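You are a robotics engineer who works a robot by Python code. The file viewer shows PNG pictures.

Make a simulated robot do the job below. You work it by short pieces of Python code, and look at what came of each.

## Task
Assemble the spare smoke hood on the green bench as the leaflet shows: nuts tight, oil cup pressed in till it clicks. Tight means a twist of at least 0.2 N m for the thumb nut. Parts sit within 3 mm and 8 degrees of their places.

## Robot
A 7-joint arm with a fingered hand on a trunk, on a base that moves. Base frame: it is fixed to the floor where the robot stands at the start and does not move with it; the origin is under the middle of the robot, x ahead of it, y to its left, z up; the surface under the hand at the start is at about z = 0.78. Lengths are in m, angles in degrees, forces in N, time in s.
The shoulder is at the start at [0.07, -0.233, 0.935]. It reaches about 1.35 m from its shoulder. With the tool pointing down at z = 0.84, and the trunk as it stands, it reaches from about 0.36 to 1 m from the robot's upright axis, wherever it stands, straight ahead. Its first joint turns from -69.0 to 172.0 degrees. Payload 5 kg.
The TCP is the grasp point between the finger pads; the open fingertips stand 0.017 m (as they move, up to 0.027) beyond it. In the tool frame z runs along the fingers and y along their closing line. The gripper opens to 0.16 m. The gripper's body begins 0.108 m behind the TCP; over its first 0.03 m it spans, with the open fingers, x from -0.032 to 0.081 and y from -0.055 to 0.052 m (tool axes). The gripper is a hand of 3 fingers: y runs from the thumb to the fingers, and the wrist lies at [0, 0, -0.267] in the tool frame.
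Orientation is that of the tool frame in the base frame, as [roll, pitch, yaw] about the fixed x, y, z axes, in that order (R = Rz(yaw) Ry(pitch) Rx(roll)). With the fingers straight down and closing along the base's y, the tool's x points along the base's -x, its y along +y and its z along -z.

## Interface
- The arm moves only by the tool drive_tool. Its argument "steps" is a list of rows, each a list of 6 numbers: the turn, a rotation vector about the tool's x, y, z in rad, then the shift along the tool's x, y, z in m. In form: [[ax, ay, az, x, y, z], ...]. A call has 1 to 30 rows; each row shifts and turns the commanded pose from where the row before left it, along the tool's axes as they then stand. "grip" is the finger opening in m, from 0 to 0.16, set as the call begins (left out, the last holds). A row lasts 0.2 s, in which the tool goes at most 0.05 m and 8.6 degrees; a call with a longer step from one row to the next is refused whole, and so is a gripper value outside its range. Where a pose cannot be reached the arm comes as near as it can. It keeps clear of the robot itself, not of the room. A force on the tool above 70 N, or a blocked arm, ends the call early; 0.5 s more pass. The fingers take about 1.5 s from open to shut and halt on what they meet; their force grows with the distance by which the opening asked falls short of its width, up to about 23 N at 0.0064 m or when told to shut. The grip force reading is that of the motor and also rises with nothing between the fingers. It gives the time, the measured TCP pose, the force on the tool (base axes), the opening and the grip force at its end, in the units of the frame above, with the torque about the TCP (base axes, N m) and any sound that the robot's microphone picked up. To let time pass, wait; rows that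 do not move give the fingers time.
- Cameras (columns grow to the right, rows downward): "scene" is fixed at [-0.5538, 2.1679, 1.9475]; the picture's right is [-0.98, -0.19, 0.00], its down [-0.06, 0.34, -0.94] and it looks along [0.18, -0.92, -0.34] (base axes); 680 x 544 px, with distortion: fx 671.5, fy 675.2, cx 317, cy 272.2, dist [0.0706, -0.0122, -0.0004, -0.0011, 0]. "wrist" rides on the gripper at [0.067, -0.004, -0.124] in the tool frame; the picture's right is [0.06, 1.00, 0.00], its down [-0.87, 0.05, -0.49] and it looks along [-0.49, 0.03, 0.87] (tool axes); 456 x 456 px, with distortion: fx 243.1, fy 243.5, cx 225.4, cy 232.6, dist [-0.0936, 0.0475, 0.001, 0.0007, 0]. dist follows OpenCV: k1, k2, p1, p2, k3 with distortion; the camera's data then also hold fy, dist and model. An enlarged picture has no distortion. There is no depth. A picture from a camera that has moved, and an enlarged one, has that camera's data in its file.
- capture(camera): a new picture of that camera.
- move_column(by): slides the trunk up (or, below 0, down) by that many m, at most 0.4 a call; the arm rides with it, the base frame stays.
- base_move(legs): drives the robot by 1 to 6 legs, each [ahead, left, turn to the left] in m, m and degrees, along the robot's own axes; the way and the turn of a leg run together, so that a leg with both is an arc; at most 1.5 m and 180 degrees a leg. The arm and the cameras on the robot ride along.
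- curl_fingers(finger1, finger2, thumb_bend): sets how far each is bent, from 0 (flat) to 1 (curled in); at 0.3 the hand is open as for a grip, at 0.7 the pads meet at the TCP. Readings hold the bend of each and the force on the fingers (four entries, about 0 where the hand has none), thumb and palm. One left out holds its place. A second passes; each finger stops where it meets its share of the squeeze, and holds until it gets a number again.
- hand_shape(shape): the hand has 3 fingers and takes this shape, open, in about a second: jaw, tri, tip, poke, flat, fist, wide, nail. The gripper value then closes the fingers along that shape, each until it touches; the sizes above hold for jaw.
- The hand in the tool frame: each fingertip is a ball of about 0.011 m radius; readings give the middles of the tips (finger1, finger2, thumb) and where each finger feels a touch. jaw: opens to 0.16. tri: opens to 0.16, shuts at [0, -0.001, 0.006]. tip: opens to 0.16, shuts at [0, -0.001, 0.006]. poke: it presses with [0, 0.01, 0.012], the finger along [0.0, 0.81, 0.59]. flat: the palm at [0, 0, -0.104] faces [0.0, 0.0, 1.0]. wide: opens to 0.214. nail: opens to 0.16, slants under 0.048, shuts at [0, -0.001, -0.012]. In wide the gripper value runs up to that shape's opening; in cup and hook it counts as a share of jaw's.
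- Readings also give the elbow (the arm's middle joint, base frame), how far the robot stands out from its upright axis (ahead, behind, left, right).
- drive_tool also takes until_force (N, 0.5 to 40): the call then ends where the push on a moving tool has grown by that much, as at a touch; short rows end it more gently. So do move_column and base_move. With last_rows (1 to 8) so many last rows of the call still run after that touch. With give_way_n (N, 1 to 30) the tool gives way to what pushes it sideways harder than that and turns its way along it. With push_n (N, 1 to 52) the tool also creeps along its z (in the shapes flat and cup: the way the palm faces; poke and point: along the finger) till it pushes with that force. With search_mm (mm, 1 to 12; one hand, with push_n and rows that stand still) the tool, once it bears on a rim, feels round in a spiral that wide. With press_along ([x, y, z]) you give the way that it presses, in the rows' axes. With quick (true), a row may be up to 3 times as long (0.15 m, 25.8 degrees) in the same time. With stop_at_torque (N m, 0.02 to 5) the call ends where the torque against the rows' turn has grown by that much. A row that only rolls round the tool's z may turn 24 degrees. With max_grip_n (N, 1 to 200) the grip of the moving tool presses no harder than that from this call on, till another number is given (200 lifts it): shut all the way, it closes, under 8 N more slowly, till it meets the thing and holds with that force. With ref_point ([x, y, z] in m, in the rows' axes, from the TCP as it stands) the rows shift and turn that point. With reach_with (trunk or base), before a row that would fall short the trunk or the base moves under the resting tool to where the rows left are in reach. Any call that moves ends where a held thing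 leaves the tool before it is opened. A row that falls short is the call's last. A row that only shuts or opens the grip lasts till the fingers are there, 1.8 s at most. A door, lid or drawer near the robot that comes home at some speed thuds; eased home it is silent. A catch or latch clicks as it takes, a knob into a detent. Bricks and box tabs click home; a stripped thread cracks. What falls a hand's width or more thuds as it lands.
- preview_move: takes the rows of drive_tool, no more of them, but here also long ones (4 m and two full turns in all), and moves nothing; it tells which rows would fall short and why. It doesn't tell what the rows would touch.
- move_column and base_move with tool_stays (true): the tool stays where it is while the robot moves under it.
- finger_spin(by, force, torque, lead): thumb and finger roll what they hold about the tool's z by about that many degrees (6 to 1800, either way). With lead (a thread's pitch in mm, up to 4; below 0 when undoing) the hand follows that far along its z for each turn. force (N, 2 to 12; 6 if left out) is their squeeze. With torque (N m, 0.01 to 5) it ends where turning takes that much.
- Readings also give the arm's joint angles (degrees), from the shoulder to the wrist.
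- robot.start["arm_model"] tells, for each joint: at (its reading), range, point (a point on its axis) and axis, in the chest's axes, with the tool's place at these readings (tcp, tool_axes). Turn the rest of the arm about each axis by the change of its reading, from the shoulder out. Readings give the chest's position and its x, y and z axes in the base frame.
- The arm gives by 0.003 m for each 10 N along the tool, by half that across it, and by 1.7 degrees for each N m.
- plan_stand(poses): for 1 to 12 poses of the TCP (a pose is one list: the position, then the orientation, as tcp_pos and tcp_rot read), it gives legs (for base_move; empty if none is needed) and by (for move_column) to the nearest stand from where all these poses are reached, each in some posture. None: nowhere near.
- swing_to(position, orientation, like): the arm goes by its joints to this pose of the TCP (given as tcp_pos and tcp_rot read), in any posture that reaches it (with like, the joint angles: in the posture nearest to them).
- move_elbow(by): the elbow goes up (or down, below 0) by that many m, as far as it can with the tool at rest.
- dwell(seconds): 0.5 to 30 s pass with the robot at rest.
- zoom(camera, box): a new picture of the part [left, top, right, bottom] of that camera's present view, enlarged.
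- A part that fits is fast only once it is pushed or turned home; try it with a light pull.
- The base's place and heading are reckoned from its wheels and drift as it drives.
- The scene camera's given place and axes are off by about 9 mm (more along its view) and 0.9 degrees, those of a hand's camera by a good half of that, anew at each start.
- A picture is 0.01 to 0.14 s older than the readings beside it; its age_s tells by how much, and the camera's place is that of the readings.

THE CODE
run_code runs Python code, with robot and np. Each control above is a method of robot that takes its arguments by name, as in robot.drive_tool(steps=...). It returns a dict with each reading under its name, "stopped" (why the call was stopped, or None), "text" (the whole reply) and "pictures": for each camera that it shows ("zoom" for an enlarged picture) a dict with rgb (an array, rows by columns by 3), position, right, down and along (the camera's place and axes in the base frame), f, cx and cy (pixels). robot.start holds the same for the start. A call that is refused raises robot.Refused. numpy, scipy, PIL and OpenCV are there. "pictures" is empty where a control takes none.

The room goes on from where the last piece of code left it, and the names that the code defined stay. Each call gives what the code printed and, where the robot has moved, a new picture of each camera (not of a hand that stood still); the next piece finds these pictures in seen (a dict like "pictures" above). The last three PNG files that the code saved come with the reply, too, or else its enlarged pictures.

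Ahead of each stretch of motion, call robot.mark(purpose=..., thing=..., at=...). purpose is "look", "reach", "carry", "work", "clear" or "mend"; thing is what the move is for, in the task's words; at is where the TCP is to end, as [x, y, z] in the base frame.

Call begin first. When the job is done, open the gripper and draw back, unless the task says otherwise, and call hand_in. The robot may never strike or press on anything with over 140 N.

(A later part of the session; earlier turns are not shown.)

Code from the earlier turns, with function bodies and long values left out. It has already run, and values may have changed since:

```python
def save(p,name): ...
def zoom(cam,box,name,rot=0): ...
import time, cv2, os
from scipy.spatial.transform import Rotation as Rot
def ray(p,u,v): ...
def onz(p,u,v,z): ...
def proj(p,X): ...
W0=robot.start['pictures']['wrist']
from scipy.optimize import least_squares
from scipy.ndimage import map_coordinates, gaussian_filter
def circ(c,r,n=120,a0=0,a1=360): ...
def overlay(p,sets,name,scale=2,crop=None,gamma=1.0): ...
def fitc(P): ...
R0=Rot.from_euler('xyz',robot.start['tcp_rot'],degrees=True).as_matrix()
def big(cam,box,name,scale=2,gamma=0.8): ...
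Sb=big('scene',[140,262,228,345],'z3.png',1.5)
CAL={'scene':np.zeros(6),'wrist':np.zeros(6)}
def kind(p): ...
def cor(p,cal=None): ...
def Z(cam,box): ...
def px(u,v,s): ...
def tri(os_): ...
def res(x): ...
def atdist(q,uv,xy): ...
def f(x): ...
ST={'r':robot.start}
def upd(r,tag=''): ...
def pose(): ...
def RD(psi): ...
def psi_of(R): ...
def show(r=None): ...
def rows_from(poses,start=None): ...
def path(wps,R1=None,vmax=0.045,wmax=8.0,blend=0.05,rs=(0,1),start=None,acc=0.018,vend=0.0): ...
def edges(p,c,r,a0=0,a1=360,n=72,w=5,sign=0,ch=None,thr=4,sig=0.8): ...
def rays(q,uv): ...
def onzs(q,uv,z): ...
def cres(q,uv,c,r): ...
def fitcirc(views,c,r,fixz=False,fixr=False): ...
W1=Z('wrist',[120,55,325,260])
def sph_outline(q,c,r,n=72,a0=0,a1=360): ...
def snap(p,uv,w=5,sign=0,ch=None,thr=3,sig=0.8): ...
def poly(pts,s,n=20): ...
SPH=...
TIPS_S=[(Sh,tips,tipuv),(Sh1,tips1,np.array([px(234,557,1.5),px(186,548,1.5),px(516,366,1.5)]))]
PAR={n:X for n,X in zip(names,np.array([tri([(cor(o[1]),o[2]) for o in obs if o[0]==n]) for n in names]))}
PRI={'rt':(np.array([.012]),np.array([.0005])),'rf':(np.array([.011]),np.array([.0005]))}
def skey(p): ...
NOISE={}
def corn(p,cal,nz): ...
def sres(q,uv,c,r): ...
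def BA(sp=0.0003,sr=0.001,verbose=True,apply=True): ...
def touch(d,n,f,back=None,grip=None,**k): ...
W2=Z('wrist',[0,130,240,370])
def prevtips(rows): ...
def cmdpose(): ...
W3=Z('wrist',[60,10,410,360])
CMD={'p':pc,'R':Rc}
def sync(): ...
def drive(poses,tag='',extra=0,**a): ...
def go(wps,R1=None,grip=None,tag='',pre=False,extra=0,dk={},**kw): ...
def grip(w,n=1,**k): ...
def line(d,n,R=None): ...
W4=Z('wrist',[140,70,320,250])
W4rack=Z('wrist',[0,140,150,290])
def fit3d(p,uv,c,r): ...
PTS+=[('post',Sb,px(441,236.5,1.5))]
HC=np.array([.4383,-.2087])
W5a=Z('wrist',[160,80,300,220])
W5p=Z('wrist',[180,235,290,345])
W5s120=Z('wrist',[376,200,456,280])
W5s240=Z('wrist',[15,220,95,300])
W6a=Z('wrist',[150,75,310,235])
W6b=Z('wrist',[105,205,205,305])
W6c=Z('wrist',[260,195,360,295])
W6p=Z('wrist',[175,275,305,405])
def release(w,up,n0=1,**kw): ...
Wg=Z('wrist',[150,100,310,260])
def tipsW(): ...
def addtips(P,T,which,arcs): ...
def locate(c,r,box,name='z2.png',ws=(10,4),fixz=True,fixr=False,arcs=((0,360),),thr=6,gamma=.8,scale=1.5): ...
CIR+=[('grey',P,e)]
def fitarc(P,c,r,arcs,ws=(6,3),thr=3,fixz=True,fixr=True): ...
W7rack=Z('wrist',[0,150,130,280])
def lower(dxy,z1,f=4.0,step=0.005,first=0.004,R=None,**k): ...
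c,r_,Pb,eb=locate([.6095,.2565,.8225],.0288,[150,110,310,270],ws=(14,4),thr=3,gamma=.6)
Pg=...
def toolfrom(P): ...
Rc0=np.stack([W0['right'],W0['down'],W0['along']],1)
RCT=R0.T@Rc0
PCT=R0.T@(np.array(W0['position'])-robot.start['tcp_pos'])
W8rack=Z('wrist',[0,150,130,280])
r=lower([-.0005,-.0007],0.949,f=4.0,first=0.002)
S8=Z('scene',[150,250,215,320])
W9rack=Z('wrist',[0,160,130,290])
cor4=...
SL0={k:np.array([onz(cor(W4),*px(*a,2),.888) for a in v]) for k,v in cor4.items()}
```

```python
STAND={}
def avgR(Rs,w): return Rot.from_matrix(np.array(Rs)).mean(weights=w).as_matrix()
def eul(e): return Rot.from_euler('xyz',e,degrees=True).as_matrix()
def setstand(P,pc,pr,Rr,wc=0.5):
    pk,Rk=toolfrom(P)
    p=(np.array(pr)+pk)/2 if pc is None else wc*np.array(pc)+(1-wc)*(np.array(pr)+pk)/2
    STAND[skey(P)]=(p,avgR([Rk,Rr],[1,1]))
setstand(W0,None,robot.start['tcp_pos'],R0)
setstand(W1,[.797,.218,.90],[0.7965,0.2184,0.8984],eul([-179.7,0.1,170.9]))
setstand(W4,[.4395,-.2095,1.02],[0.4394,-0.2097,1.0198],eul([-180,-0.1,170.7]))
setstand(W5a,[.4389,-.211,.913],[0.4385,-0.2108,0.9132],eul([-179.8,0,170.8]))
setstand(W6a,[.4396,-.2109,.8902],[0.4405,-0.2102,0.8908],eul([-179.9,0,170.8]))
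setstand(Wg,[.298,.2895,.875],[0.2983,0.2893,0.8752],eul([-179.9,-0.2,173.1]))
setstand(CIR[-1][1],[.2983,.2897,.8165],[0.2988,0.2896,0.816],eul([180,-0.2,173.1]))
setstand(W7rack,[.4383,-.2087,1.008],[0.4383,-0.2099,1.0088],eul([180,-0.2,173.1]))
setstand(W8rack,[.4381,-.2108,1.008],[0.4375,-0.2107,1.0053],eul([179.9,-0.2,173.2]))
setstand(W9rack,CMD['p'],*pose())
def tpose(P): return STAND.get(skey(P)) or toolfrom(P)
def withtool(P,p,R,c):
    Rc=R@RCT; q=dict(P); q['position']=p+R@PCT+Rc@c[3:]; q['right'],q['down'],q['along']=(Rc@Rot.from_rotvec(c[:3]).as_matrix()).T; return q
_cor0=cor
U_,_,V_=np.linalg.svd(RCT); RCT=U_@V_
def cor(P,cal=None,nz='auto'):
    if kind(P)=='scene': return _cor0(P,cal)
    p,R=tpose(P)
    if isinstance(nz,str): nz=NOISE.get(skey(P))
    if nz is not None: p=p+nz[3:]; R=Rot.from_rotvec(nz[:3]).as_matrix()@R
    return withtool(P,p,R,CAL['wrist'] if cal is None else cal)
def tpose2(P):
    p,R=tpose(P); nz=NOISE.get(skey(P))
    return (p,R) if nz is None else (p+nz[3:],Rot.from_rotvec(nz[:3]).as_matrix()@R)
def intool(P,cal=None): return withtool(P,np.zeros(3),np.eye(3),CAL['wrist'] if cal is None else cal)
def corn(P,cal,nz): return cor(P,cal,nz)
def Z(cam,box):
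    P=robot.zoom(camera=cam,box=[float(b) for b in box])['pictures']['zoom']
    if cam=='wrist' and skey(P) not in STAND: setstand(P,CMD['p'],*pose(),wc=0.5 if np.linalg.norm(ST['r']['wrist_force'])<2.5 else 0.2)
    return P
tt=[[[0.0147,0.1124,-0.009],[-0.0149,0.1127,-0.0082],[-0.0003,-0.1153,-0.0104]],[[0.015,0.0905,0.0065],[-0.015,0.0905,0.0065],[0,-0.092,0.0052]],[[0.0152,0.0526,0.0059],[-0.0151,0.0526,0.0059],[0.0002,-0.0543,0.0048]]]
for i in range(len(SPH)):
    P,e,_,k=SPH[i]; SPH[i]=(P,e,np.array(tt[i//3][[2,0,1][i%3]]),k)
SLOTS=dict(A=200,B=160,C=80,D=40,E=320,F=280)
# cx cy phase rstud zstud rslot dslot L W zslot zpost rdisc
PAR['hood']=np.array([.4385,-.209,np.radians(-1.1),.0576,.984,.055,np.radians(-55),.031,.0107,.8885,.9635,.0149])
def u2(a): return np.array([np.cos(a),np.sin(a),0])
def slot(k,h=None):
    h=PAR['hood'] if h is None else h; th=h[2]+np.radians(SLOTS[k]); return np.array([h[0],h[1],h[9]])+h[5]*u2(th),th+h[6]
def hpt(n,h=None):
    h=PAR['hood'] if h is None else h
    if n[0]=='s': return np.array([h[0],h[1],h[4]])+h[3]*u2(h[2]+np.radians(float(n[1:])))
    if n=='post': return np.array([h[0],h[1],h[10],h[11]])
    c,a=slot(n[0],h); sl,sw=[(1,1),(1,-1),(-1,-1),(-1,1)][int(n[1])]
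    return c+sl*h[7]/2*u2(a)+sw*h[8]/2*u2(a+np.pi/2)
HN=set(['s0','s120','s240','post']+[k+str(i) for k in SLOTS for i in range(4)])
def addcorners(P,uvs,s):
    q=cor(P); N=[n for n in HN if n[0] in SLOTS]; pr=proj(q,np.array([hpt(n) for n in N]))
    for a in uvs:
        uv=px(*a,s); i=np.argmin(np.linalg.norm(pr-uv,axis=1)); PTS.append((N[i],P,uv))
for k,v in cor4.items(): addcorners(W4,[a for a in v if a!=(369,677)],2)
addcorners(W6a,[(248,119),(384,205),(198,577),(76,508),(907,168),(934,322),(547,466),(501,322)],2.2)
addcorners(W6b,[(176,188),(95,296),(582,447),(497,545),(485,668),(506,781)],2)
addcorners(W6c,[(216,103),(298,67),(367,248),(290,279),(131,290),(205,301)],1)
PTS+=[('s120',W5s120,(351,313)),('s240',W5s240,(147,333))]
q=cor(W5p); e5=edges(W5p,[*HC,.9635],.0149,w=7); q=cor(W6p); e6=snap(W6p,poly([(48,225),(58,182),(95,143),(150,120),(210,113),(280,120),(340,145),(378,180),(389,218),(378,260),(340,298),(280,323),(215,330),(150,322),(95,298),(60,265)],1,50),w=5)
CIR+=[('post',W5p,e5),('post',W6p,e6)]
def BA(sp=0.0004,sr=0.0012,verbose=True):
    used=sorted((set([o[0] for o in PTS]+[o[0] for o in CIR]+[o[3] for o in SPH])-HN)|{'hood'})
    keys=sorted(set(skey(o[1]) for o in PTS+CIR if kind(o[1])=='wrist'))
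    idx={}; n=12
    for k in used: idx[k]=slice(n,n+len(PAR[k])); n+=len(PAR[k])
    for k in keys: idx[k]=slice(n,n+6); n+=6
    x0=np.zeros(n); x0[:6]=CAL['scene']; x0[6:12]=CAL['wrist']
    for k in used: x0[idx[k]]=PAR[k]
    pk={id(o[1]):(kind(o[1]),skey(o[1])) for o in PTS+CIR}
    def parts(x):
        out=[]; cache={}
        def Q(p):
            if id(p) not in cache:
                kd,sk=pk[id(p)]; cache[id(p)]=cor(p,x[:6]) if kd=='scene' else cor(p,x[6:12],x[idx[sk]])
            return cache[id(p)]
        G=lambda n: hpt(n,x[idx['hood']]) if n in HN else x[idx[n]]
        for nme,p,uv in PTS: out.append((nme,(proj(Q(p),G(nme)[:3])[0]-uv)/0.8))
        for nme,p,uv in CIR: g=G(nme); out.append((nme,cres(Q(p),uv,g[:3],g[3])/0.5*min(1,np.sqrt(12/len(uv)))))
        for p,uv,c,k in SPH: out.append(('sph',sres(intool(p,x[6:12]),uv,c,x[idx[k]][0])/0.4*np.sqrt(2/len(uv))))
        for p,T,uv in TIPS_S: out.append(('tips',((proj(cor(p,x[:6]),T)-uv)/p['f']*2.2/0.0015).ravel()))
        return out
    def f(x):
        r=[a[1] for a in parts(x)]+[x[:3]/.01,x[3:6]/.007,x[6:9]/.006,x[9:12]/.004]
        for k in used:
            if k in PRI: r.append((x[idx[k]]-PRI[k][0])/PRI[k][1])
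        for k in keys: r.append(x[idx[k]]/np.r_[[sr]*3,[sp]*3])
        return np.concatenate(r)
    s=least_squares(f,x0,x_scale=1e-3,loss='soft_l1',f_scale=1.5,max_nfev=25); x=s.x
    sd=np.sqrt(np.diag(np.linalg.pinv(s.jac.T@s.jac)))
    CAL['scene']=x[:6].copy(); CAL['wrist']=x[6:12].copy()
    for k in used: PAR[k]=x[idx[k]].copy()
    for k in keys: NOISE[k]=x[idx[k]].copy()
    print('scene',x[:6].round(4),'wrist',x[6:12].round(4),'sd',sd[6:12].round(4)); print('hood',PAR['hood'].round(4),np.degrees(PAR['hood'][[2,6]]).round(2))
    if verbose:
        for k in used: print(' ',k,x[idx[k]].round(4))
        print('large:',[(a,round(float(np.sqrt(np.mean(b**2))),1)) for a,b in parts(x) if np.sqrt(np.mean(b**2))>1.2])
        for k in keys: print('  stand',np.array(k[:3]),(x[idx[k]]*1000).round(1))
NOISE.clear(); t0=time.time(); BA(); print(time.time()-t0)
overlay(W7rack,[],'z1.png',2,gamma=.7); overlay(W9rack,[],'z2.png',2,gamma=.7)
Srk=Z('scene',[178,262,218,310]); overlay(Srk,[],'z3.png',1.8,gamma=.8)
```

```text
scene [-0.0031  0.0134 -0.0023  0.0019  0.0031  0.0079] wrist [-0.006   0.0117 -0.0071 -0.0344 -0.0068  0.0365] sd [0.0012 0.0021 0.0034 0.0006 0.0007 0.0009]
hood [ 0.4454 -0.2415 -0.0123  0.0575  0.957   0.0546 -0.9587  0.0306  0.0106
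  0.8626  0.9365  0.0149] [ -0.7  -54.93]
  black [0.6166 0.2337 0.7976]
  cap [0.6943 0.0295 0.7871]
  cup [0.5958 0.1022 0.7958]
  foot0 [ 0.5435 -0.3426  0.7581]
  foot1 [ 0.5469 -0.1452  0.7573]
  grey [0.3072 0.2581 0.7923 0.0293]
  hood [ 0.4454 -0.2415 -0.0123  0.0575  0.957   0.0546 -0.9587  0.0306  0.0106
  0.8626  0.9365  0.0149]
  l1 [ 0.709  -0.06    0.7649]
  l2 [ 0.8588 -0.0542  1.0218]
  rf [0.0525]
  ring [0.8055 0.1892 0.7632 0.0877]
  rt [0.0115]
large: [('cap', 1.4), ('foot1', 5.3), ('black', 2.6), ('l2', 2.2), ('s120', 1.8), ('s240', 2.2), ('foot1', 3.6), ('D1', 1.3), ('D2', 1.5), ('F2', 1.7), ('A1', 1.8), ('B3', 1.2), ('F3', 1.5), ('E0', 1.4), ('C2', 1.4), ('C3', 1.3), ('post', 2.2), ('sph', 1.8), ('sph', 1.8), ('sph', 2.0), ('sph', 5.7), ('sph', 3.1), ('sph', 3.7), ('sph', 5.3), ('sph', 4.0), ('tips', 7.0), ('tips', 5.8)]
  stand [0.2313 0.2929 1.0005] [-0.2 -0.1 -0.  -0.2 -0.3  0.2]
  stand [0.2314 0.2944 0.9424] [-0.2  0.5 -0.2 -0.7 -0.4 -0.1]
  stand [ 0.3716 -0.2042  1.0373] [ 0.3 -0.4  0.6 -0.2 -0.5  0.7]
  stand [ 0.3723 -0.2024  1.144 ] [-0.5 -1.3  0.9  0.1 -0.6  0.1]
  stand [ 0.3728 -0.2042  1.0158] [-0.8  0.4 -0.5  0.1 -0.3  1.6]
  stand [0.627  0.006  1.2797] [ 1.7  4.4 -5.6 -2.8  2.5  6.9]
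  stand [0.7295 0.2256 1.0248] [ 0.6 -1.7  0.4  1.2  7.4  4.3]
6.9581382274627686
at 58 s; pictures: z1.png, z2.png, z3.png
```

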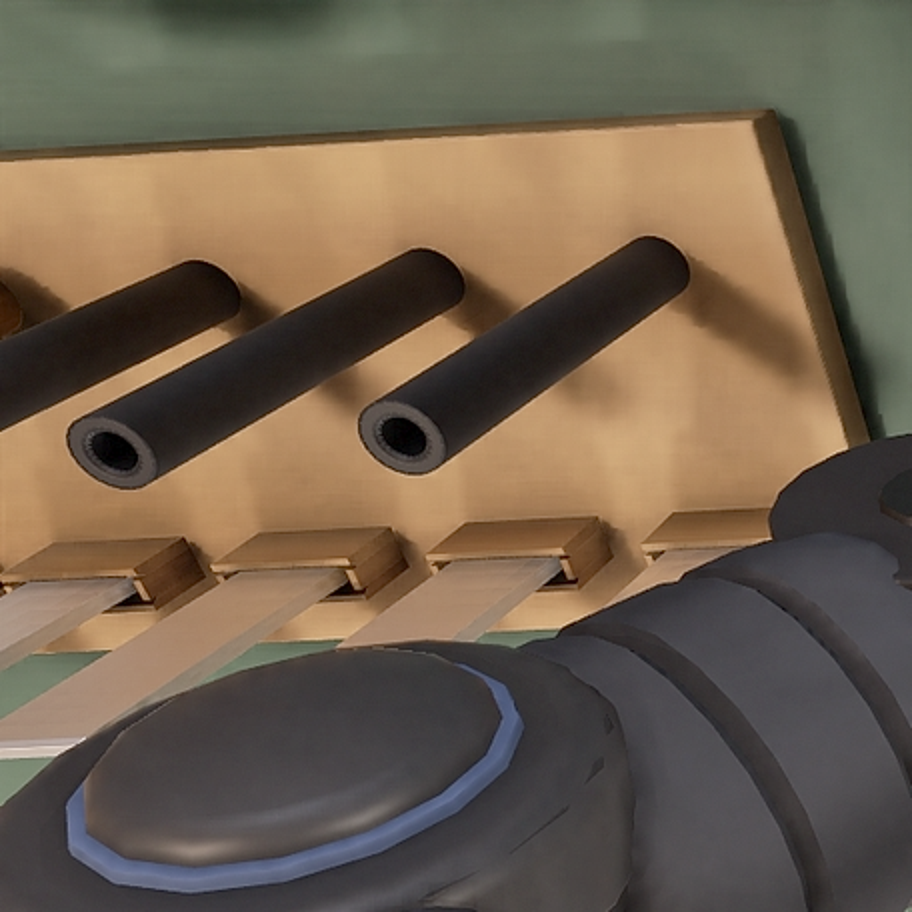

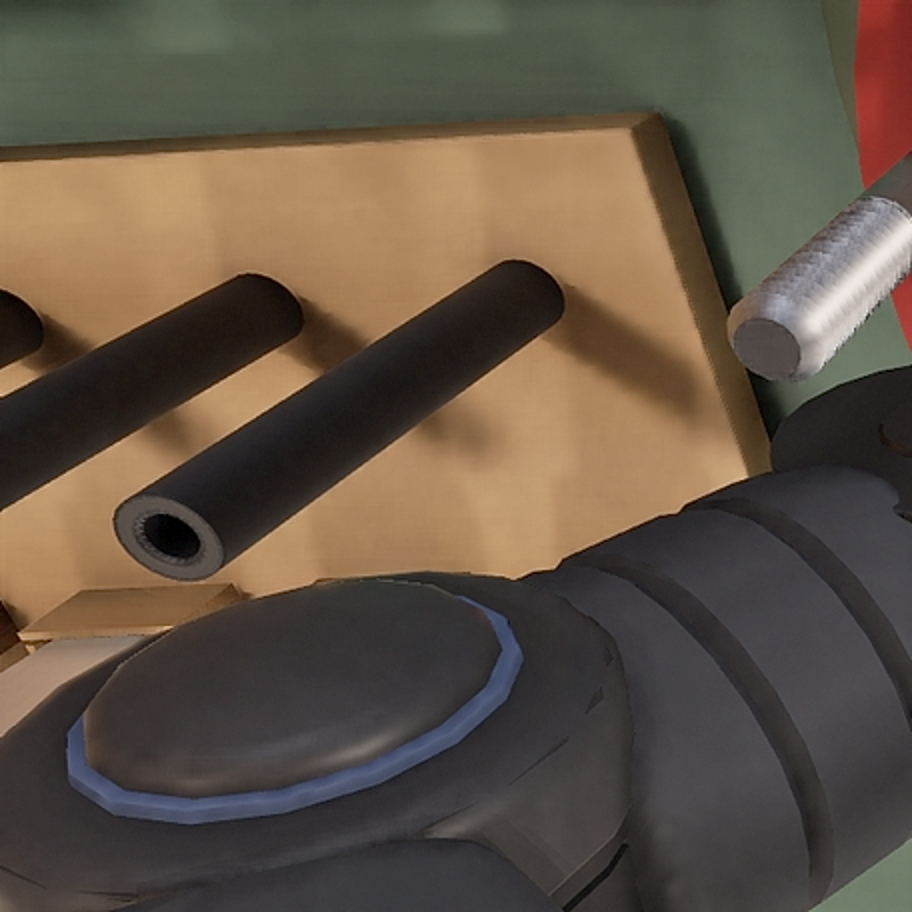

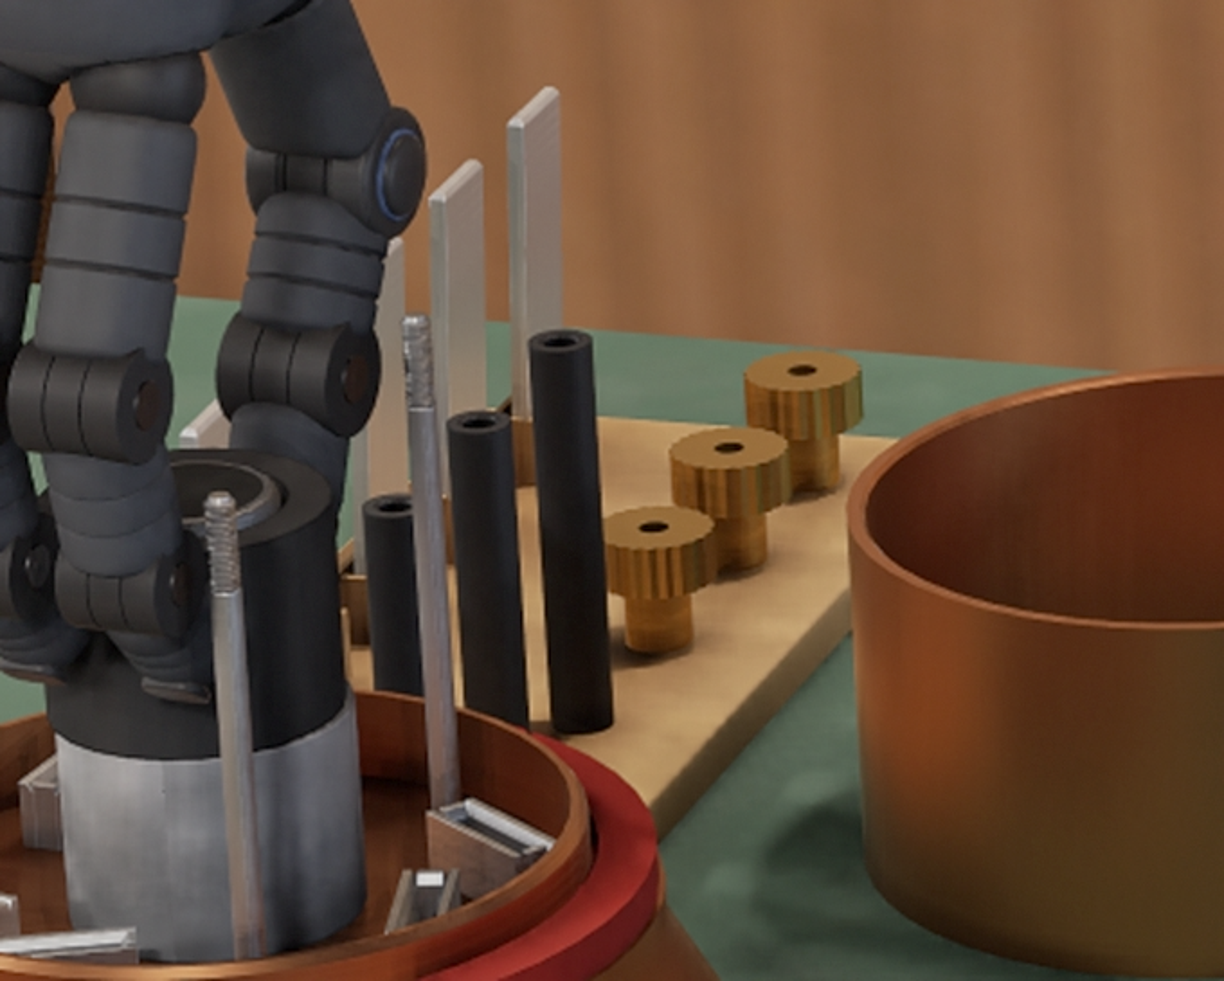

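```python
print([(len(s[1]),s[3]) for s in SPH])
SPH[6]=(SPH[6][0],SPH[6][1],np.array(tt[2][0]),'rf'); SPH[7]=(SPH[7][0],SPH[7][1],np.array(tt[2][1]),'rf')
CAL['scene']=np.array([-0.0006,0.01,-0.004,0.0051,-0.0038,-0.0005]); CAL['wrist']=np.array([-0.0039,0.0074,0.0003,-0.0029,-0.0016,0.0073])
for k in PAR:
    if len(PAR[k]) in(3,4): PAR[k][:3]+=[-.008,.028,.026]
PAR['rf']=np.array([.0105]); PAR['hood']=np.array([.4385,-.209,np.radians(-1.1),.0576,.984,.055,np.radians(-55),.031,.0107,.8885,.9635,.0149])
NOISE.clear(); BA()
```

```text
[(20, 'rt'), (20, 'rf'), (20, 'rf'), (7, 'rt'), (8, 'rf'), (6, 'rf'), (14, 'rf'), (16, 'rf')]
scene [ 0.0004  0.0107 -0.003   0.003  -0.0014 -0.0005] wrist [-0.0057  0.0069 -0.     -0.0027 -0.0012  0.0059] sd [0.0011 0.0011 0.0012 0.0004 0.0003 0.0005]
hood [ 0.4387 -0.2091 -0.0207  0.058   0.9848  0.0552 -0.9588  0.0309  0.0107
  0.8894  0.964   0.015 ] [ -1.18 -54.94]
  black [0.6092 0.258  0.8235]
  cap [0.6863 0.0561 0.8139]
  cup [0.5885 0.1282 0.8223]
  foot0 [ 0.5356 -0.3111  0.7862]
  foot1 [ 0.5396 -0.1124  0.7876]
  grey [0.2986 0.2899 0.8231 0.029 ]
  hood [ 0.4387 -0.2091 -0.0207  0.058   0.9848  0.0552 -0.9588  0.0309  0.0107
  0.8894  0.964   0.015 ]
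  l1 [ 0.7008 -0.0326  0.7922]
  l2 [ 0.8505 -0.0272  1.0442]
  rf [0.0105]
  ring [0.7966 0.2139 0.7896 0.087 ]
  rt [0.0118]
large: [('black', 2.1), ('s120', 1.6), ('D1', 1.3), ('D2', 1.4), ('F2', 1.8), ('A1', 1.7), ('B3', 1.2), ('F3', 1.5), ('E0', 1.4), ('C2', 1.4), ('C3', 1.4), ('post', 2.3)]
  stand [0.2313 0.2929 1.0005] [-0.  -0.1 -0.   0.2 -0.1  0.2]
  stand [0.2314 0.2944 0.9424] [-0.   0.4 -0.  -0.3 -0.2  0.2]
  stand [ 0.3716 -0.2042  1.0373] [ 0.7 -0.7  0.6 -0.3 -0.1 -0.4]
  stand [ 0.3723 -0.2024  1.144 ] [-1.2 -0.7  0.2  0.1 -0.  -0.1]
  stand [ 0.3728 -0.2042  1.0158] [-0.2  0.6 -0.5 -0.1  0.1  0.3]
  stand [0.627  0.006  1.2797] [ 0.1  0.6 -0.  -0.1 -0.  -0.1]
  stand [0.7295 0.2256 1.0248] [ 0.4 -0.5  0.   0.5  0.2 -0.2]
at 58 s; pictures: none, as the robot has not moved
```

```python
HC=PAR['hood'][:2].copy()
def T2(*o): return tri([(cor(P),px(u,v,s)) for P,u,v,s in o])
sp1=T2((W7rack,402,436,2),(W9rack,169,535,2),(Srk,392,505,1.8)); sp2=T2((W7rack,112,452,2),(Srk,479,422,1.8)); print(sp1,sp2)
q=cor(Srk); sp3=onz(q,*px(561,341,1.8),sp2[2]); print(sp3,'base',atdist(q,px(583,722,1.8),sp3))
zb=atdist(q,px(583,722,1.8),sp3)[2]
q7=cor(W7rack)
for a in [(214,573),(351,567),(428,562),(560,553),(0,583),(135,577)]: print('holder top',onz(q7,*px(*a,2),zb+.014).round(4))
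for a in [(759,121),(0,161)]: print('board',onz(q7,*px(*a,2),zb).round(4))
qb=cor(Sb)
for z in (zb+.08,zb+.086):
    print(z,[onz(qb,*px(*a,1.5),z)[:2].round(4).tolist() for a in [(452,199),(494,161),(533,122),(571,86),(609,50)]])
for a in [(654,527),(730,447),(802,370)]: print('nut',onz(q,*px(*a,1.8),zb+.027).round(4))
print('nut base',atdist(q,px(660,644,1.8),onz(q,*px(654,527,1.8),zb+.027)))
overlay(W4rack,[],'z1.png',2,gamma=.7)
```

```text
[ 0.47379247 -0.40478422  0.88303445] [ 0.47392136 -0.45526134  0.88296356]
[ 0.47377664 -0.50537463  0.88296356] base [ 0.47390992 -0.50532323  0.79343113]
holder top [ 0.5362 -0.5233  0.8074]
holder top [ 0.5364 -0.4912  0.8074]
holder top [ 0.5361 -0.473   0.8074]
holder top [ 0.5355 -0.4418  0.8074]
holder top [ 0.536  -0.5739  0.8074]
holder top [ 0.5362 -0.542   0.8074]
board [ 0.4444 -0.3739  0.7934]
board [ 0.4437 -0.5354  0.7934]
0.8734311254776869 [[0.5424, -0.4726], [0.5415, -0.5221], [0.5424, -0.5741], [0.5423, -0.6238], [0.5423, -0.675]]
0.8794311254776869 [[0.5363, -0.4579], [0.5354, -0.5071], [0.5363, -0.5588], [0.5362, -0.6082], [0.5361, -0.6591]]
nut [ 0.4736 -0.5548  0.8204]
nut [ 0.4736 -0.6052  0.8204]
nut [ 0.4737 -0.655   0.8204]
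nut base [ 0.47378514 -0.55474797  0.79238877]
at 58 s; pictures: z1.png
```

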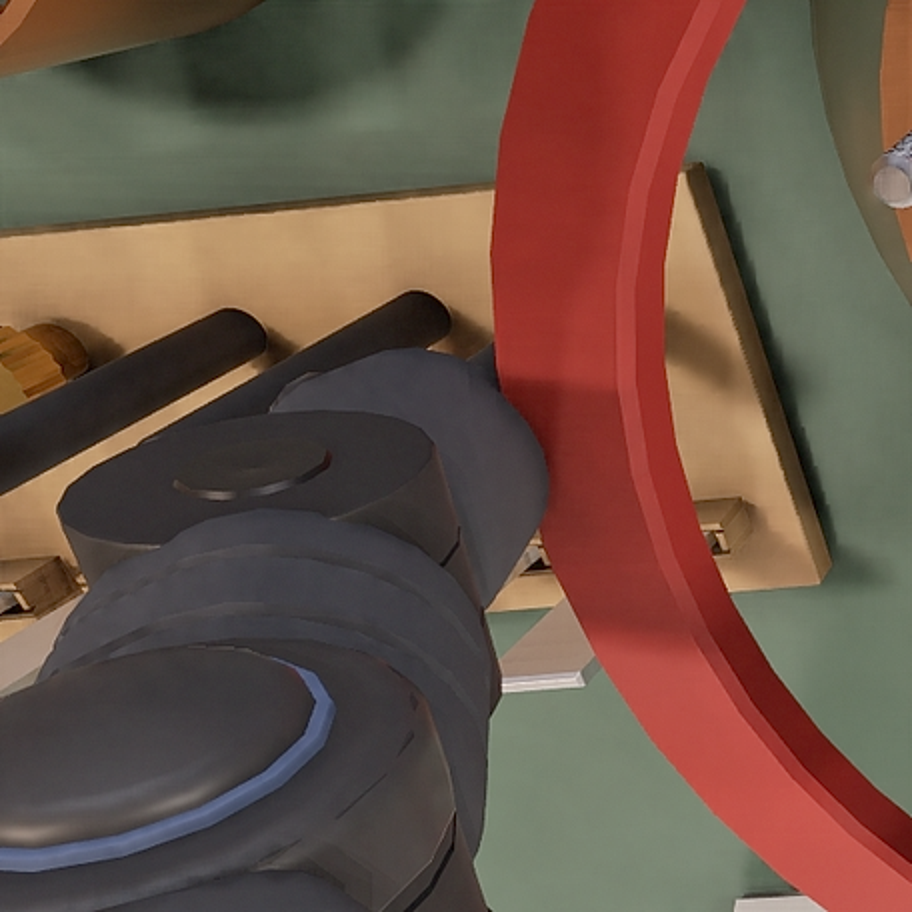

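```python
Wk1=Z('wrist',[290,170,456,336]); Wk2=Z('wrist',[0,170,190,360])
overlay(Wk1,[],'z1.png',1.5,gamma=.5); overlay(Wk2,[],'z2.png',1.5,gamma=.5)
```

```text
at 58 s; pictures: z1.png, z2.png
```

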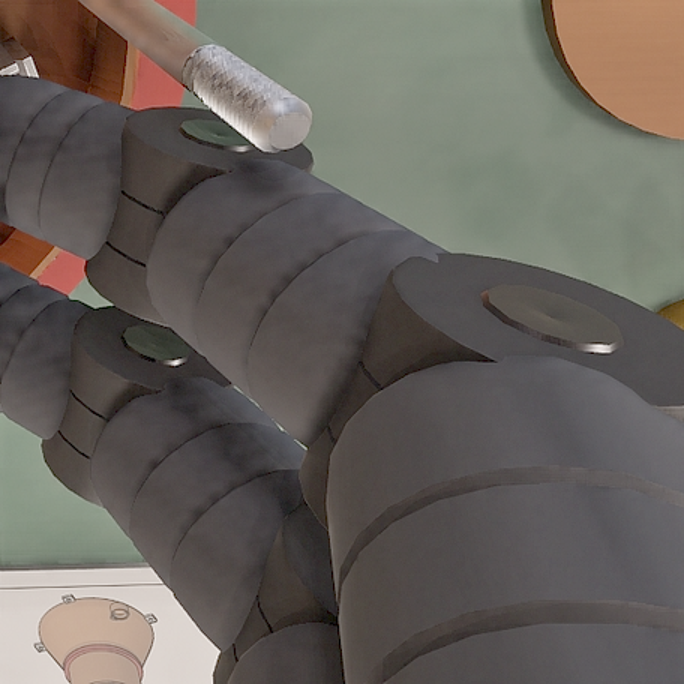

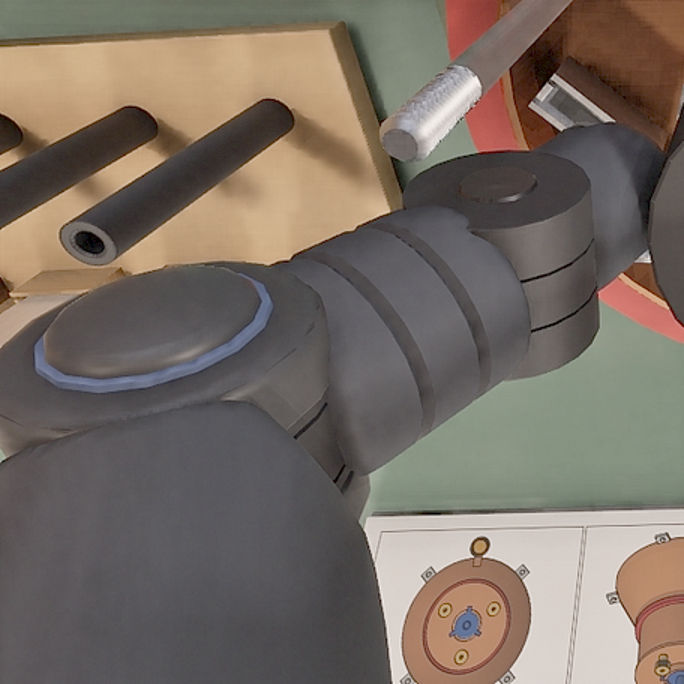

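```python
p,R=tpose(Wk1)
for n,o in dict(f1dist=[(Wk1,220,135,1.5),(S8,433,474,1.5)],f1mid=[(Wk1,553,317,1.5),(S8,423,373,1.5)],f2dist=[(Wk1,156,343,1.5),(S8,360,464,1.5)],thdist=[(Wk2,497,184,1.5),(S8,542,353,1.5)],thmid=[(Wk2,153,330,1.5),(S8,569,238,1.5)]).items():
    X=T2(*o); print(n,(R.T@(X-p)).round(4))
```

```text
f1dist [ 0.0242  0.0543 -0.013 ]
f1mid [ 0.0268  0.0634 -0.0534]
f2dist [-0.0046  0.0541 -0.0136]
thdist [ 0.0128 -0.0439 -0.0205]
thmid [ 0.0142 -0.065  -0.0558]
at 58 s; pictures: none, as the robot has not moved
```

```python
def turn(psi1,psi0=None):
    psi0=CMD['psi'] if psi0 is None else psi0
    return ([0,0,np.radians(psi1-psi0)],RD(psi1))
CMD['psi']=-7
def prevseq(seq):
    rows=[]; p,R,ps=CMD['p'],CMD['R'],CMD['psi']
    for p2,ps2 in seq:
        n=max(1,int(np.ceil(abs(ps2-ps)/60)))
        P=[(p+(np.array(p2)-p)*(i+1)/n,RD(ps+(ps2-ps)*(i+1)/n)) for i in range(n)]
        rows+=rows_from(P,(p,R)); p,R=P[-1]; ps=ps2
    return robot.preview_move(steps=rows)['text'].split('\nfingertips')[0]
for k,psi,pk in (('C',23.9,90),('D',-16.1,-90),('A',143.9,90),('B',103.9,90),('E',-96.1,-90),('E',263.9,90),('F',223.9,90),('F',-136.1,-90)):
    c,a=slot(k)
    print(k,psi,prevseq([([.44,-.21,1.05],-7),([.536,-.555,1.0],pk),([.536,-.555,.88],pk),([.536,-.555,1.08],pk),([c[0],c[1],1.08],psi),([c[0],c[1],.96],psi)]))
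```

```text
C 23.9 would fall short: row 2, 3, 4, 5, 6, 7 (row 2: joint 1, 5 at its end (1 is at the shoulder); short by 0.131 m and 35.0 degrees; another posture of the arm reaches the last pose; with reach_with the robot looks for a place from which the rows are in reach)
D -16.1 would fall short: row 2, 3, 4, 5, 6, 7 (row 2: joint 1, 5 at its end (1 is at the shoulder); short by 0.133 m and 31.0 degrees; another posture of the arm reaches the last pose; with reach_with the robot looks for a place from which the rows are in reach)
A 143.9 would fall short: row 2, 3, 4, 5, 6 (row 2: joint 1, 5 at its end (1 is at the shoulder); short by 0.131 m and 35.0 degrees; another posture of the arm reaches the last pose; with reach_with the robot looks for a place from which the rows are in reach)
B 103.9 would fall short: row 2, 3, 4, 5, 6 (row 2: joint 1, 5 at its end (1 is at the shoulder); short by 0.131 m and 35.0 degrees; another posture of the arm reaches the last pose; with reach_with the robot looks for a place from which the rows are in reach)
E -96.1 would fall short: row 2, 3, 4, 5, 6 (row 2: joint 1, 5 at its end (1 is at the shoulder); short by 0.133 m and 31.0 degrees; another posture of the arm reaches the last pose; with reach_with the robot looks for a place from which the rows are in reach)
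E 263.9 would fall short: row 2, 3, 4, 5, 6, 7, 8, 9 (row 2: joint 1, 5 at its end (1 is at the shoulder); short by 0.131 m and 35.0 degrees; another posture of the arm reaches the last pose; with reach_with the robot looks for a place from which the rows are in reach)
F 223.9 would fall short: row 2, 3, 4, 5, 6, 7, 8, 9 (row 2: joint 1, 5 at its end (1 is at the shoulder); short by 0.131 m and 35.0 degrees; another posture of the arm reaches the last pose; with reach_with the robot looks for a place from which the rows are in reach)
F -136.1 would fall short: row 2, 3, 4, 5, 6, 7 (row 2: joint 1, 5 at its end (1 is at the shoulder); short by 0.133 m and 31.0 degrees; another posture of the arm reaches the last pose; with reach_with the robot looks for a place from which the rows are in reach)
at 58 s; pictures: scene, wrist
```

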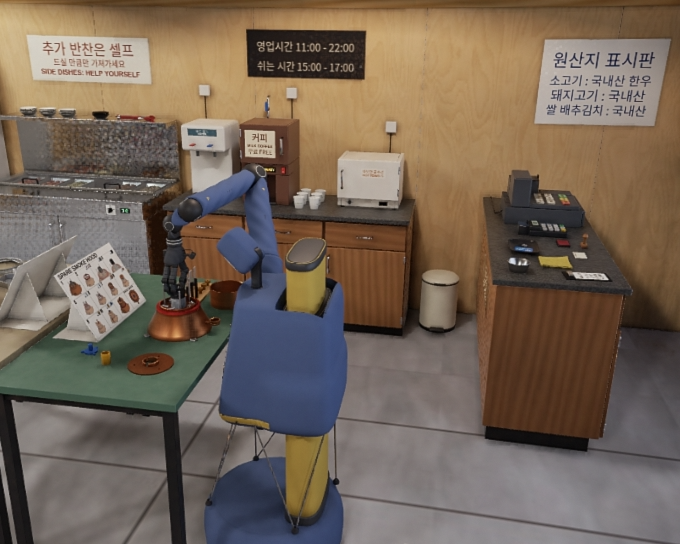

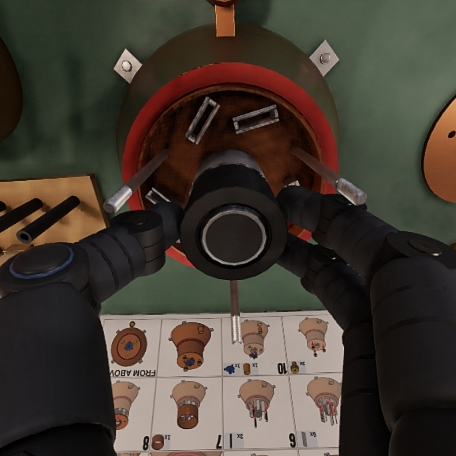

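```python
AM=robot.start['arm_model']; AX=np.array(AM['axis']); AX/=np.linalg.norm(AX,axis=1)[:,None]; PT=np.array(AM['point']); Q0=np.array(AM['at']); RG=np.array(AM['range'])
TA=np.array(AM['tool_axes']).T; U_,_,V_=np.linalg.svd(TA); TA=U_@V_
def rod(a,t):
    K=np.array([[0,-a[2],a[1]],[a[2],0,-a[0]],[-a[1],a[0],0]]); return np.eye(3)+np.sin(t)*K+(1-np.cos(t))*K@K
def fk(q):
    R=np.eye(3); t=np.zeros(3); ax=[]; pt=[]
    for i in range(7):
        ax.append(R@AX[i]); pt.append(R@PT[i]+t); Ri=rod(AX[i],np.radians(q[i]-Q0[i])); t=t+R@(PT[i]-Ri@PT[i]); R=R@Ri
    p=R@np.array(AM['tcp'])+t; ax=np.array(ax); pt=np.array(pt)
    return p,R@TA,np.r_[np.cross(ax,p-pt).T,ax.T],pt
def ik(p,R,q,it=60,gain=1.0):
    q=np.array(q,float)
    for k in range(it):
        pp,RR,J,_=fk(q); e=np.r_[p-pp,Rot.from_matrix(R@RR.T).as_rotvec()]
        Ji=J.T@np.linalg.inv(J@J.T+1e-5*np.eye(6)); dq=Ji@e
        g=np.exp(-(q-RG[:,0])/10)-np.exp(-(RG[:,1]-q)/10); g[6]=0; g=g/max(1,np.abs(g).max())
        if k<it-6: dq+=(np.eye(7)-Ji@J)@(g*0.12*gain)
        dq*=min(1,0.25/np.abs(dq).max()); q+=np.degrees(dq)
    return q,np.linalg.norm(e)
qn=np.array(ST['r']['joint angles']); print(fk(qn)[0]+ST['r']['chest position'],ST['r']['tcp_pos'])
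POSES={'vane1':[.536,-.405,.88],'vane6':[.536,-.655,.88],'vane6h':[.536,-.655,1.0],'rackhi':[.5,-.4,1.08],'nut3':[.474,-.655,.82],'slotA':[.387,-.227,.96],'slotAh':[.387,-.227,1.09],'slotE':[.48,-.245,.96],'slotEh':[.48,-.245,1.09],
'shell':[.335,-.51,.85],'shellh':[.335,-.45,1.08],'lid':[.42,.125,.80],'lidh':[.42,.1,1.0],'cap':[.686,.056,.81],'holder':[.29,-.207,.87]}
def study(bx,by,dz,hd=0,verbose=False):
    Rb=Rot.from_euler('z',hd,degrees=True).as_matrix(); worst=(99,'')
    for n,P in POSES.items():
        q,e=ik(Rb.T@(np.array(P)-[bx+.008,by,.934+dz]),Rb.T@RD(0),[140,35,-120,105,-65,45,80],it=40)
        m=np.minimum(q-RG[:,0],RG[:,1]-q)[:6]
        if verbose: print('  ',n,q.round(0),round(e,4))
        if e>2e-3: m[0]=-50
        if m.min()<worst[0]: worst=(round(m.min(),1),n,int(m.argmin())+1)
    return worst
for bx in(0,-.12,-.2,-.28):
    for by in(0,-.15):
        print(bx,by,[study(bx,by,dz) for dz in(0,.1,.2,.3)])
```

```text
[ 0.43548155 -0.20917615  0.95698766] [0.4374, -0.2115, 0.9531]
0 0 [(np.float64(-36.9), 'shell', 5), (np.float64(-32.6), 'shell', 5), (np.float64(-23.9), 'shellh', 5), (np.float64(-22.7), 'shellh', 5)]
0 -0.15 [(np.float64(-13.1), 'shellh', 5), (np.float64(-14.8), 'shell', 4), (np.float64(-16.0), 'shell', 4), (np.float64(-15.5), 'shellh', 4)]
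-0.12 0 [(np.float64(-15.9), 'shell', 5), (np.float64(-14.7), 'shell', 5), (np.float64(-10.1), 'shell', 5), (np.float64(-7.3), 'holder', 4)]
-0.12 -0.15 [(np.float64(-6.2), 'shellh', 1), (np.float64(-2.1), 'holder', 4), (np.float64(-3.7), 'holder', 4), (np.float64(-2.2), 'holder', 4)]
-0.2 0 [(np.float64(-10.2), 'vane6h', 5), (np.float64(-6.5), 'shellh', 5), (np.float64(-3.9), 'shellh', 5), (np.float64(-1.2), 'shellh', 5)]
-0.2 -0.15 [(np.float64(-3.5), 'vane6h', 5), (np.float64(0.6), 'vane6h', 5), (np.float64(4.0), 'vane6h', 5), (np.float64(6.7), 'holder', 4)]
-0.28 0 [(np.float64(-11.8), 'vane6h', 5), (np.float64(-3.9), 'vane6h', 5), (np.float64(0.1), 'shellh', 5), (np.float64(2.9), 'shellh', 5)]
-0.28 -0.15 [(np.float64(-3.7), 'vane6h', 5), (np.float64(1.7), 'vane6h', 5), (np.float64(5.0), 'cap', 2), (np.float64(4.4), 'cap', 2)]
at 58 s; pictures: none, as the robot has not moved
```

```python
for hd in(0,-25):
  for bx in(-.15,-.22,-.28):
    for by in ((-.2,-.3) if hd==0 else (-.1,-.2)):
        print(hd,bx,by,[(float(a),b,c) for a,b,c in[study(bx,by,dz,hd) for dz in(.2,.3,.4)]])
study(-.24,-.2,.3,0,True)
Sbase=Z('scene',[120,360,520,544]); overlay(Sbase,[],'z1.png',1.5)
```

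```text
0 -0.15 -0.2 [(1.2, 'shell', 4), (2.2, 'shellh', 4), (0.3, 'shellh', 4)]
0 -0.15 -0.3 [(-0.6, 'cap', 2), (-1.1, 'cap', 2), (-3.1, 'cap', 2)]
0 -0.22 -0.2 [(6.0, 'cap', 2), (5.7, 'cap', 2), (3.8, 'cap', 2)]
0 -0.22 -0.3 [(-8.3, 'cap', 2), (-9.4, 'cap', 2), (-12.3, 'cap', 3)]
0 -0.28 -0.2 [(-2.0, 'cap', 2), (-2.9, 'cap', 2), (-10.3, 'cap', 3)]
0 -0.28 -0.3 [(-22.3, 'cap', 3), (-30.7, 'cap', 3), (-50.0, 'cap', 1)]
-25 -0.15 -0.1 [(-10.4, 'cap', 2), (-11.4, 'cap', 2), (-13.3, 'cap', 2)]
-25 -0.15 -0.2 [(-22.8, 'cap', 2), (-24.5, 'cap', 2), (-27.3, 'cap', 2)]
-25 -0.22 -0.1 [(-19.4, 'cap', 2), (-21.0, 'cap', 2), (-23.2, 'cap', 2)]
-25 -0.22 -0.2 [(-29.2, 'cap', 2), (-30.2, 'cap', 2), (-50.0, 'cap', 1)]
-25 -0.28 -0.1 [(-23.7, 'cap', 2), (-35.6, 'cap', 3), (-50.0, 'cap', 1)]
-25 -0.28 -0.2 [(-50.0, 'cap', 1), (-50.0, 'cap', 1), (-50.0, 'cap', 1)]
   vane1 [ 114.   33. -127.  103.  -63.   14.   67.] 0.0
   vane6 [ 115.   52. -129.   97.  -70.   13.   42.] 0.0
   vane6h [ 127.   50. -133.   97.  -74.   21.   41.] 0.0
   rackhi [ 133.   32. -129.  108.  -67.   30.   69.] 0.0
   nut3 [ 111.   57. -127.  105.  -68.    6.   45.] 0.0
   slotA [ 123.   21. -121.  121.  -59.   18.   96.] 0.0
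   slotAh [ 135.   22. -120.  119.  -60.   31.   94.] 0.0
   slotE [ 121.   21. -124.  109.  -60.   21.   85.] 0.0
   slotEh [ 132.   20. -124.  107.  -62.   33.   83.] 0.0
   shell [ 116.   54. -128.  129.  -68.    1.   71.] 0.0
   shellh [ 141.   45. -128.  130.  -69.   27.   78.] 0.0
   lid [ 103.  -14. -116.   84.  -62.   16.   99.] 0.0
   lidh [ 122.  -10. -114.   90.  -59.   32.  102.] 0.0
   cap [  97.  -20. -130.   40.  -65.   36.   66.] 0.0
   holder [ 116.   17. -121.  130.  -57.    5.  108.] 0.0
at 58 s; pictures: z1.png
```

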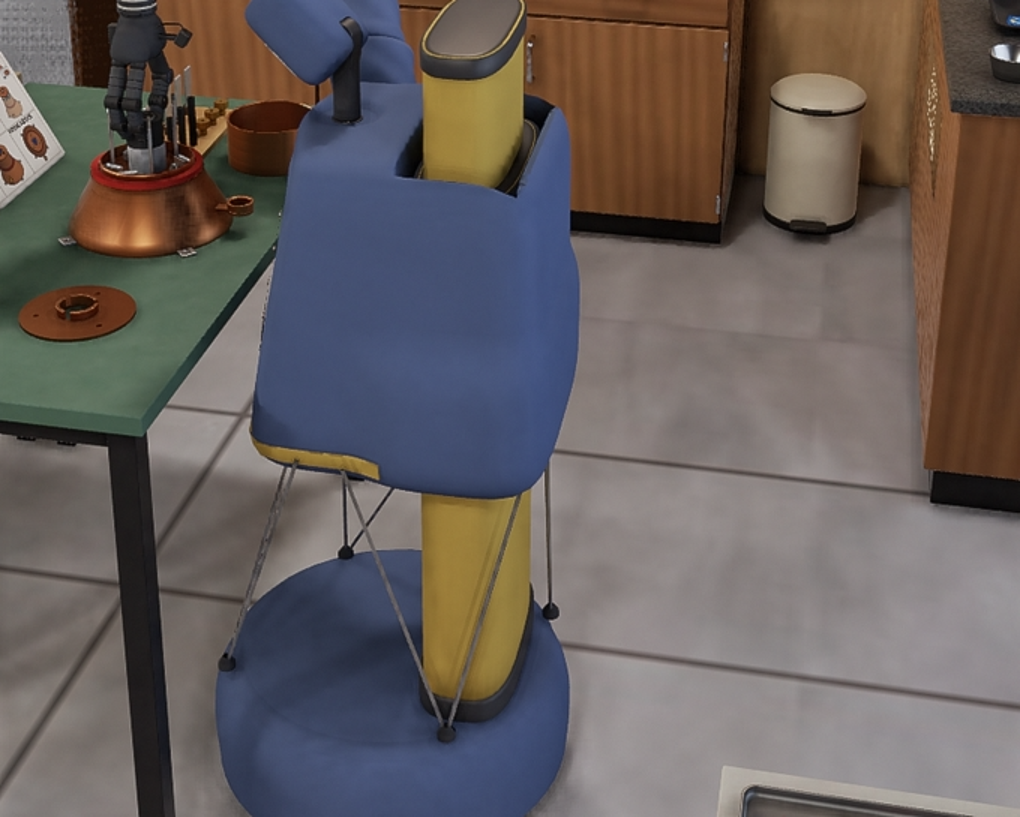

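```python
qS=cor(seen['scene']); print('counter corner',onz(qS,485,438,0.0).round(2),onz(qS,482,330,0.0).round(2),'bin',onz(qS,438,328,0).round(2))
robot.mark(purpose='clear',thing='black sleeve',at=[0.4374,-0.2115,1.03])
release(0.066,[0,0,0.077])
robot.mark(purpose='reach',thing='vanes in the rack',at=[0.4374,-0.2115,1.03])
r=upd(robot.base_move(legs=[[-0.2,-0.15,0]],tool_stays=True)); show(); print(r['robot x, y, heading'])
r=upd(robot.move_column(by=0.27,tool_stays=True)); show(); print(r['chest position'])
print(sync(),psi_of(CMD['R']))
```

```text
counter corner [-0.88 -0.86  0.  ] [-0.93 -2.16  0.  ] bin [-0.63 -2.14  0.  ]
t 59.8 pos [0.4388, -0.2113, 1.0311] rot [179.8, -0.2, 173.2] F [0.8, -0.3, -1.0] T [0.01, -0.02, -0.01] w 0.0652 gf 0.0 stopped None
   tips [[0.0137, 0.0433, 0.0065], [-0.0143, 0.043, 0.0056], [-0.0003, -0.0452, 0.0054]] ff [0.0, 0.0, 0.0, 0.1, 0.0, 0.0] q [166.3, 41.8, -117.5, 129.2, -79.5, 58.8, 85.7] {"joints allow a turn about the tool's z of": [80.0, -250.0]}
   cmd [ 0.4374 -0.2115  1.0296] psi -7.0
t 65.3 pos [0.4355, -0.2077, 1.0297] rot [-180.0, -0.2, 173.2] F [0.9, -0.5, -0.5] T [0.03, 0.0, -0.03] w 0.0652 gf 0.1 stopped None
   tips [[0.0137, 0.0433, 0.0065], [-0.0143, 0.043, 0.0056], [-0.0003, -0.0452, 0.0054]] ff [0.0, 0.1, 0.0, 0.0, 0.0, 0.1] q [151.2, 20.7, -119.8, 103.8, -74.0, 53.4, 82.0] {}
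[-0.2015, -0.1481, 0.1]
t 69.8 pos [0.4367, -0.2076, 1.0285] rot [-180.0, -0.2, 173.2] F [-0.2, 0.3, -0.3] T [0.02, -0.02, 0.02] w 0.0652 gf 0.1 stopped None
   tips [[0.0137, 0.0433, 0.0065], [-0.0143, 0.043, 0.0056], [-0.0003, -0.0452, 0.0054]] ff [0.0, 0.0, 0.0, 0.1, 0.0, 0.1] q [132.8, 24.0, -121.2, 119.1, -61.2, 28.2, 98.4] {}
[-0.1969, -0.1528, 1.2008]
[ 0.43560502 -0.20800917  1.02982242] -6.7405536852240715
at 70 s; pictures: scene, wrist
```

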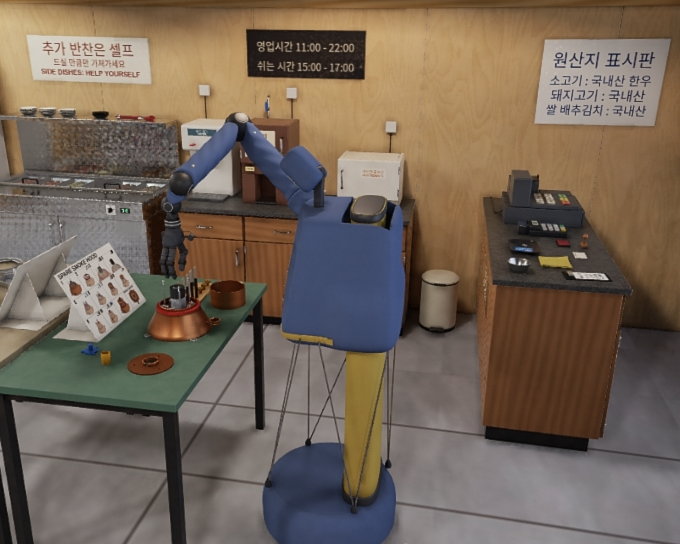

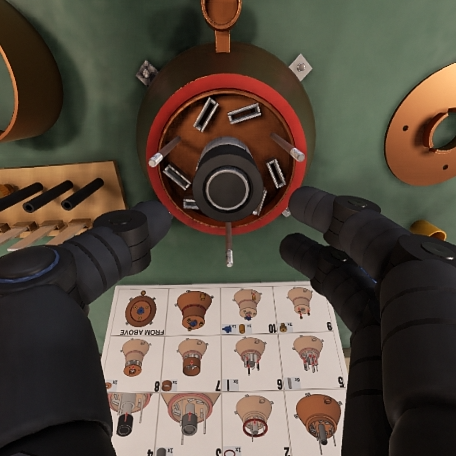

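```python
CMD['psi']=psi_of(CMD['R'])
def seg(a,b,n=12,m=0.1): return np.array(a)+np.outer(np.linspace(m,1-m,n),np.array(b)-np.array(a))
def slotlines(k,inset=0.0):
    c,a=slot(k); h=PAR['hood']; d,n=u2(a),u2(a+np.pi/2); L,Wd=h[7]/2,h[8]/2-inset; out=[]
    out.append((seg(c-L*d+Wd*n,c+L*d+Wd*n),n)); out.append((seg(c-L*d-Wd*n,c+L*d-Wd*n),-n))
    out.append((seg(c+L*d-.002*n,c+L*d+.002*n,5),d)); out.append((seg(c-L*d-.002*n,c-L*d+.002*n,5),-d)); return out
def probe(P,q,X,N,w,sign,thr=4,ch=None):
    """edge points near the projected 3D points X, searching along the projected outward direction N; returns X, picture point, picture normal"""
    N=np.broadcast_to(N,X.shape); uv=proj(q,X); t=np.gradient(uv,axis=0); t/=np.linalg.norm(t,axis=1)[:,None]; nn=np.stack([t[:,1],-t[:,0]],1)
    nn*=np.sign(((proj(q,X+N*1e-4)-uv)*nn).sum(1))[:,None]
    if '_im' not in P: P['_im']=gaussian_filter(P['rgb'].astype(float),(.7,.7,0))
    im=P['_im']; H,Wd=im.shape[:2]; s=np.arange(-w,w+.01,.25); out=[]
    for x,a,b,tt in zip(X,uv,nn,t):
        if not(w+2<a[0]<Wd-w-3 and w+2<a[1]<H-w-3): continue
        pr=0
        for k in(-1,0,1):
            xy=a+k*tt+s[:,None]*b; pr=pr+np.stack([map_coordinates(im[...,j],[xy[:,1],xy[:,0]],order=1) for j in range(3)],1)/3
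        g=pr[4:]-pr[:-4]; ss=s[2:-2]; gg=np.linalg.norm(g,axis=1) if sign==0 else sign*(g@(np.array(ch) if ch is not None else np.ones(3)/1.732)); i=np.argmax(gg)
        if 1<i<len(gg)-2 and gg[i]>thr:
            ww=np.clip(gg[i-2:i+3]-gg[i]*.7,0,None); out.append((x,a+b*(ww@ss[i-2:i+3])/ww.sum(),b))
    return out
def hoodlines(slots='ABCDEF',post=True,studs=()):
    L=[(X,N,-1) for k in slots for X,N in slotlines(k)]; h=PAR['hood']
    if post: X=circ(hpt('post')[:3],h[11],40); L.append((X,(X-X.mean(0))/h[11],1))
    return L
def align(Ps,lines,pts=(),ws=(6,3,2.5),sp=0.001,sr=(.0012,.0012,.0015),store=True,nz0=None):
    P0=Ps[0] if Ps else pts[0][0]; nz=np.zeros(6) if nz0 is None else np.array(nz0,float)
    for w in ws:
        O=[]
        for P in Ps:
            q=cor(P,None,nz); o=[a for X,N,s in lines for a in probe(P,q,X,N,w,s,thr=8)]
            if o: O.append((P,*[np.array(a) for a in zip(*o)]))
        def f(x):
            r=[((proj(cor(P,None,x),X)-uv)*nn).sum(1)/0.7*0.5 for P,X,uv,nn in O]+[(proj(cor(P,None,x),X)[0]-uv)/0.6 for P,X,uv in pts]
            return np.concatenate(r+[x/np.r_[sr,[sp]*3]])
        s=least_squares(f,nz,x_scale=1e-3,loss='cauchy',f_scale=1.0); nz=s.x
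    print('   align mrad,mm',(nz*1000).round(2),'n',len(s.fun),'med',np.median(abs(s.fun)).round(2))
    if store: NOISE[skey(P0)]=nz
    return nz,O
Wh=Z('wrist',[140,85,320,265]); Wh2=Z('wrist',[190,160,300,270]); Whs=Z('wrist',[0,135,130,265]); Whl=Z('wrist',[346,55,456,195]); Whc=Z('wrist',[185,0,260,75]); Whsh=Z('wrist',[0,0,150,150])
overlay(cor(Wh),[np.array([hpt(n)[:3] for n in('s0','s120','s240','post')])]+[np.concatenate([X for X,N in slotlines(k)]) for k in SLOTS],'z1.png',2,gamma=.7)
overlay(Whs,[],'z2.png',2,gamma=.7)
```

```text
at 70 s; pictures: z1.png, z2.png
```

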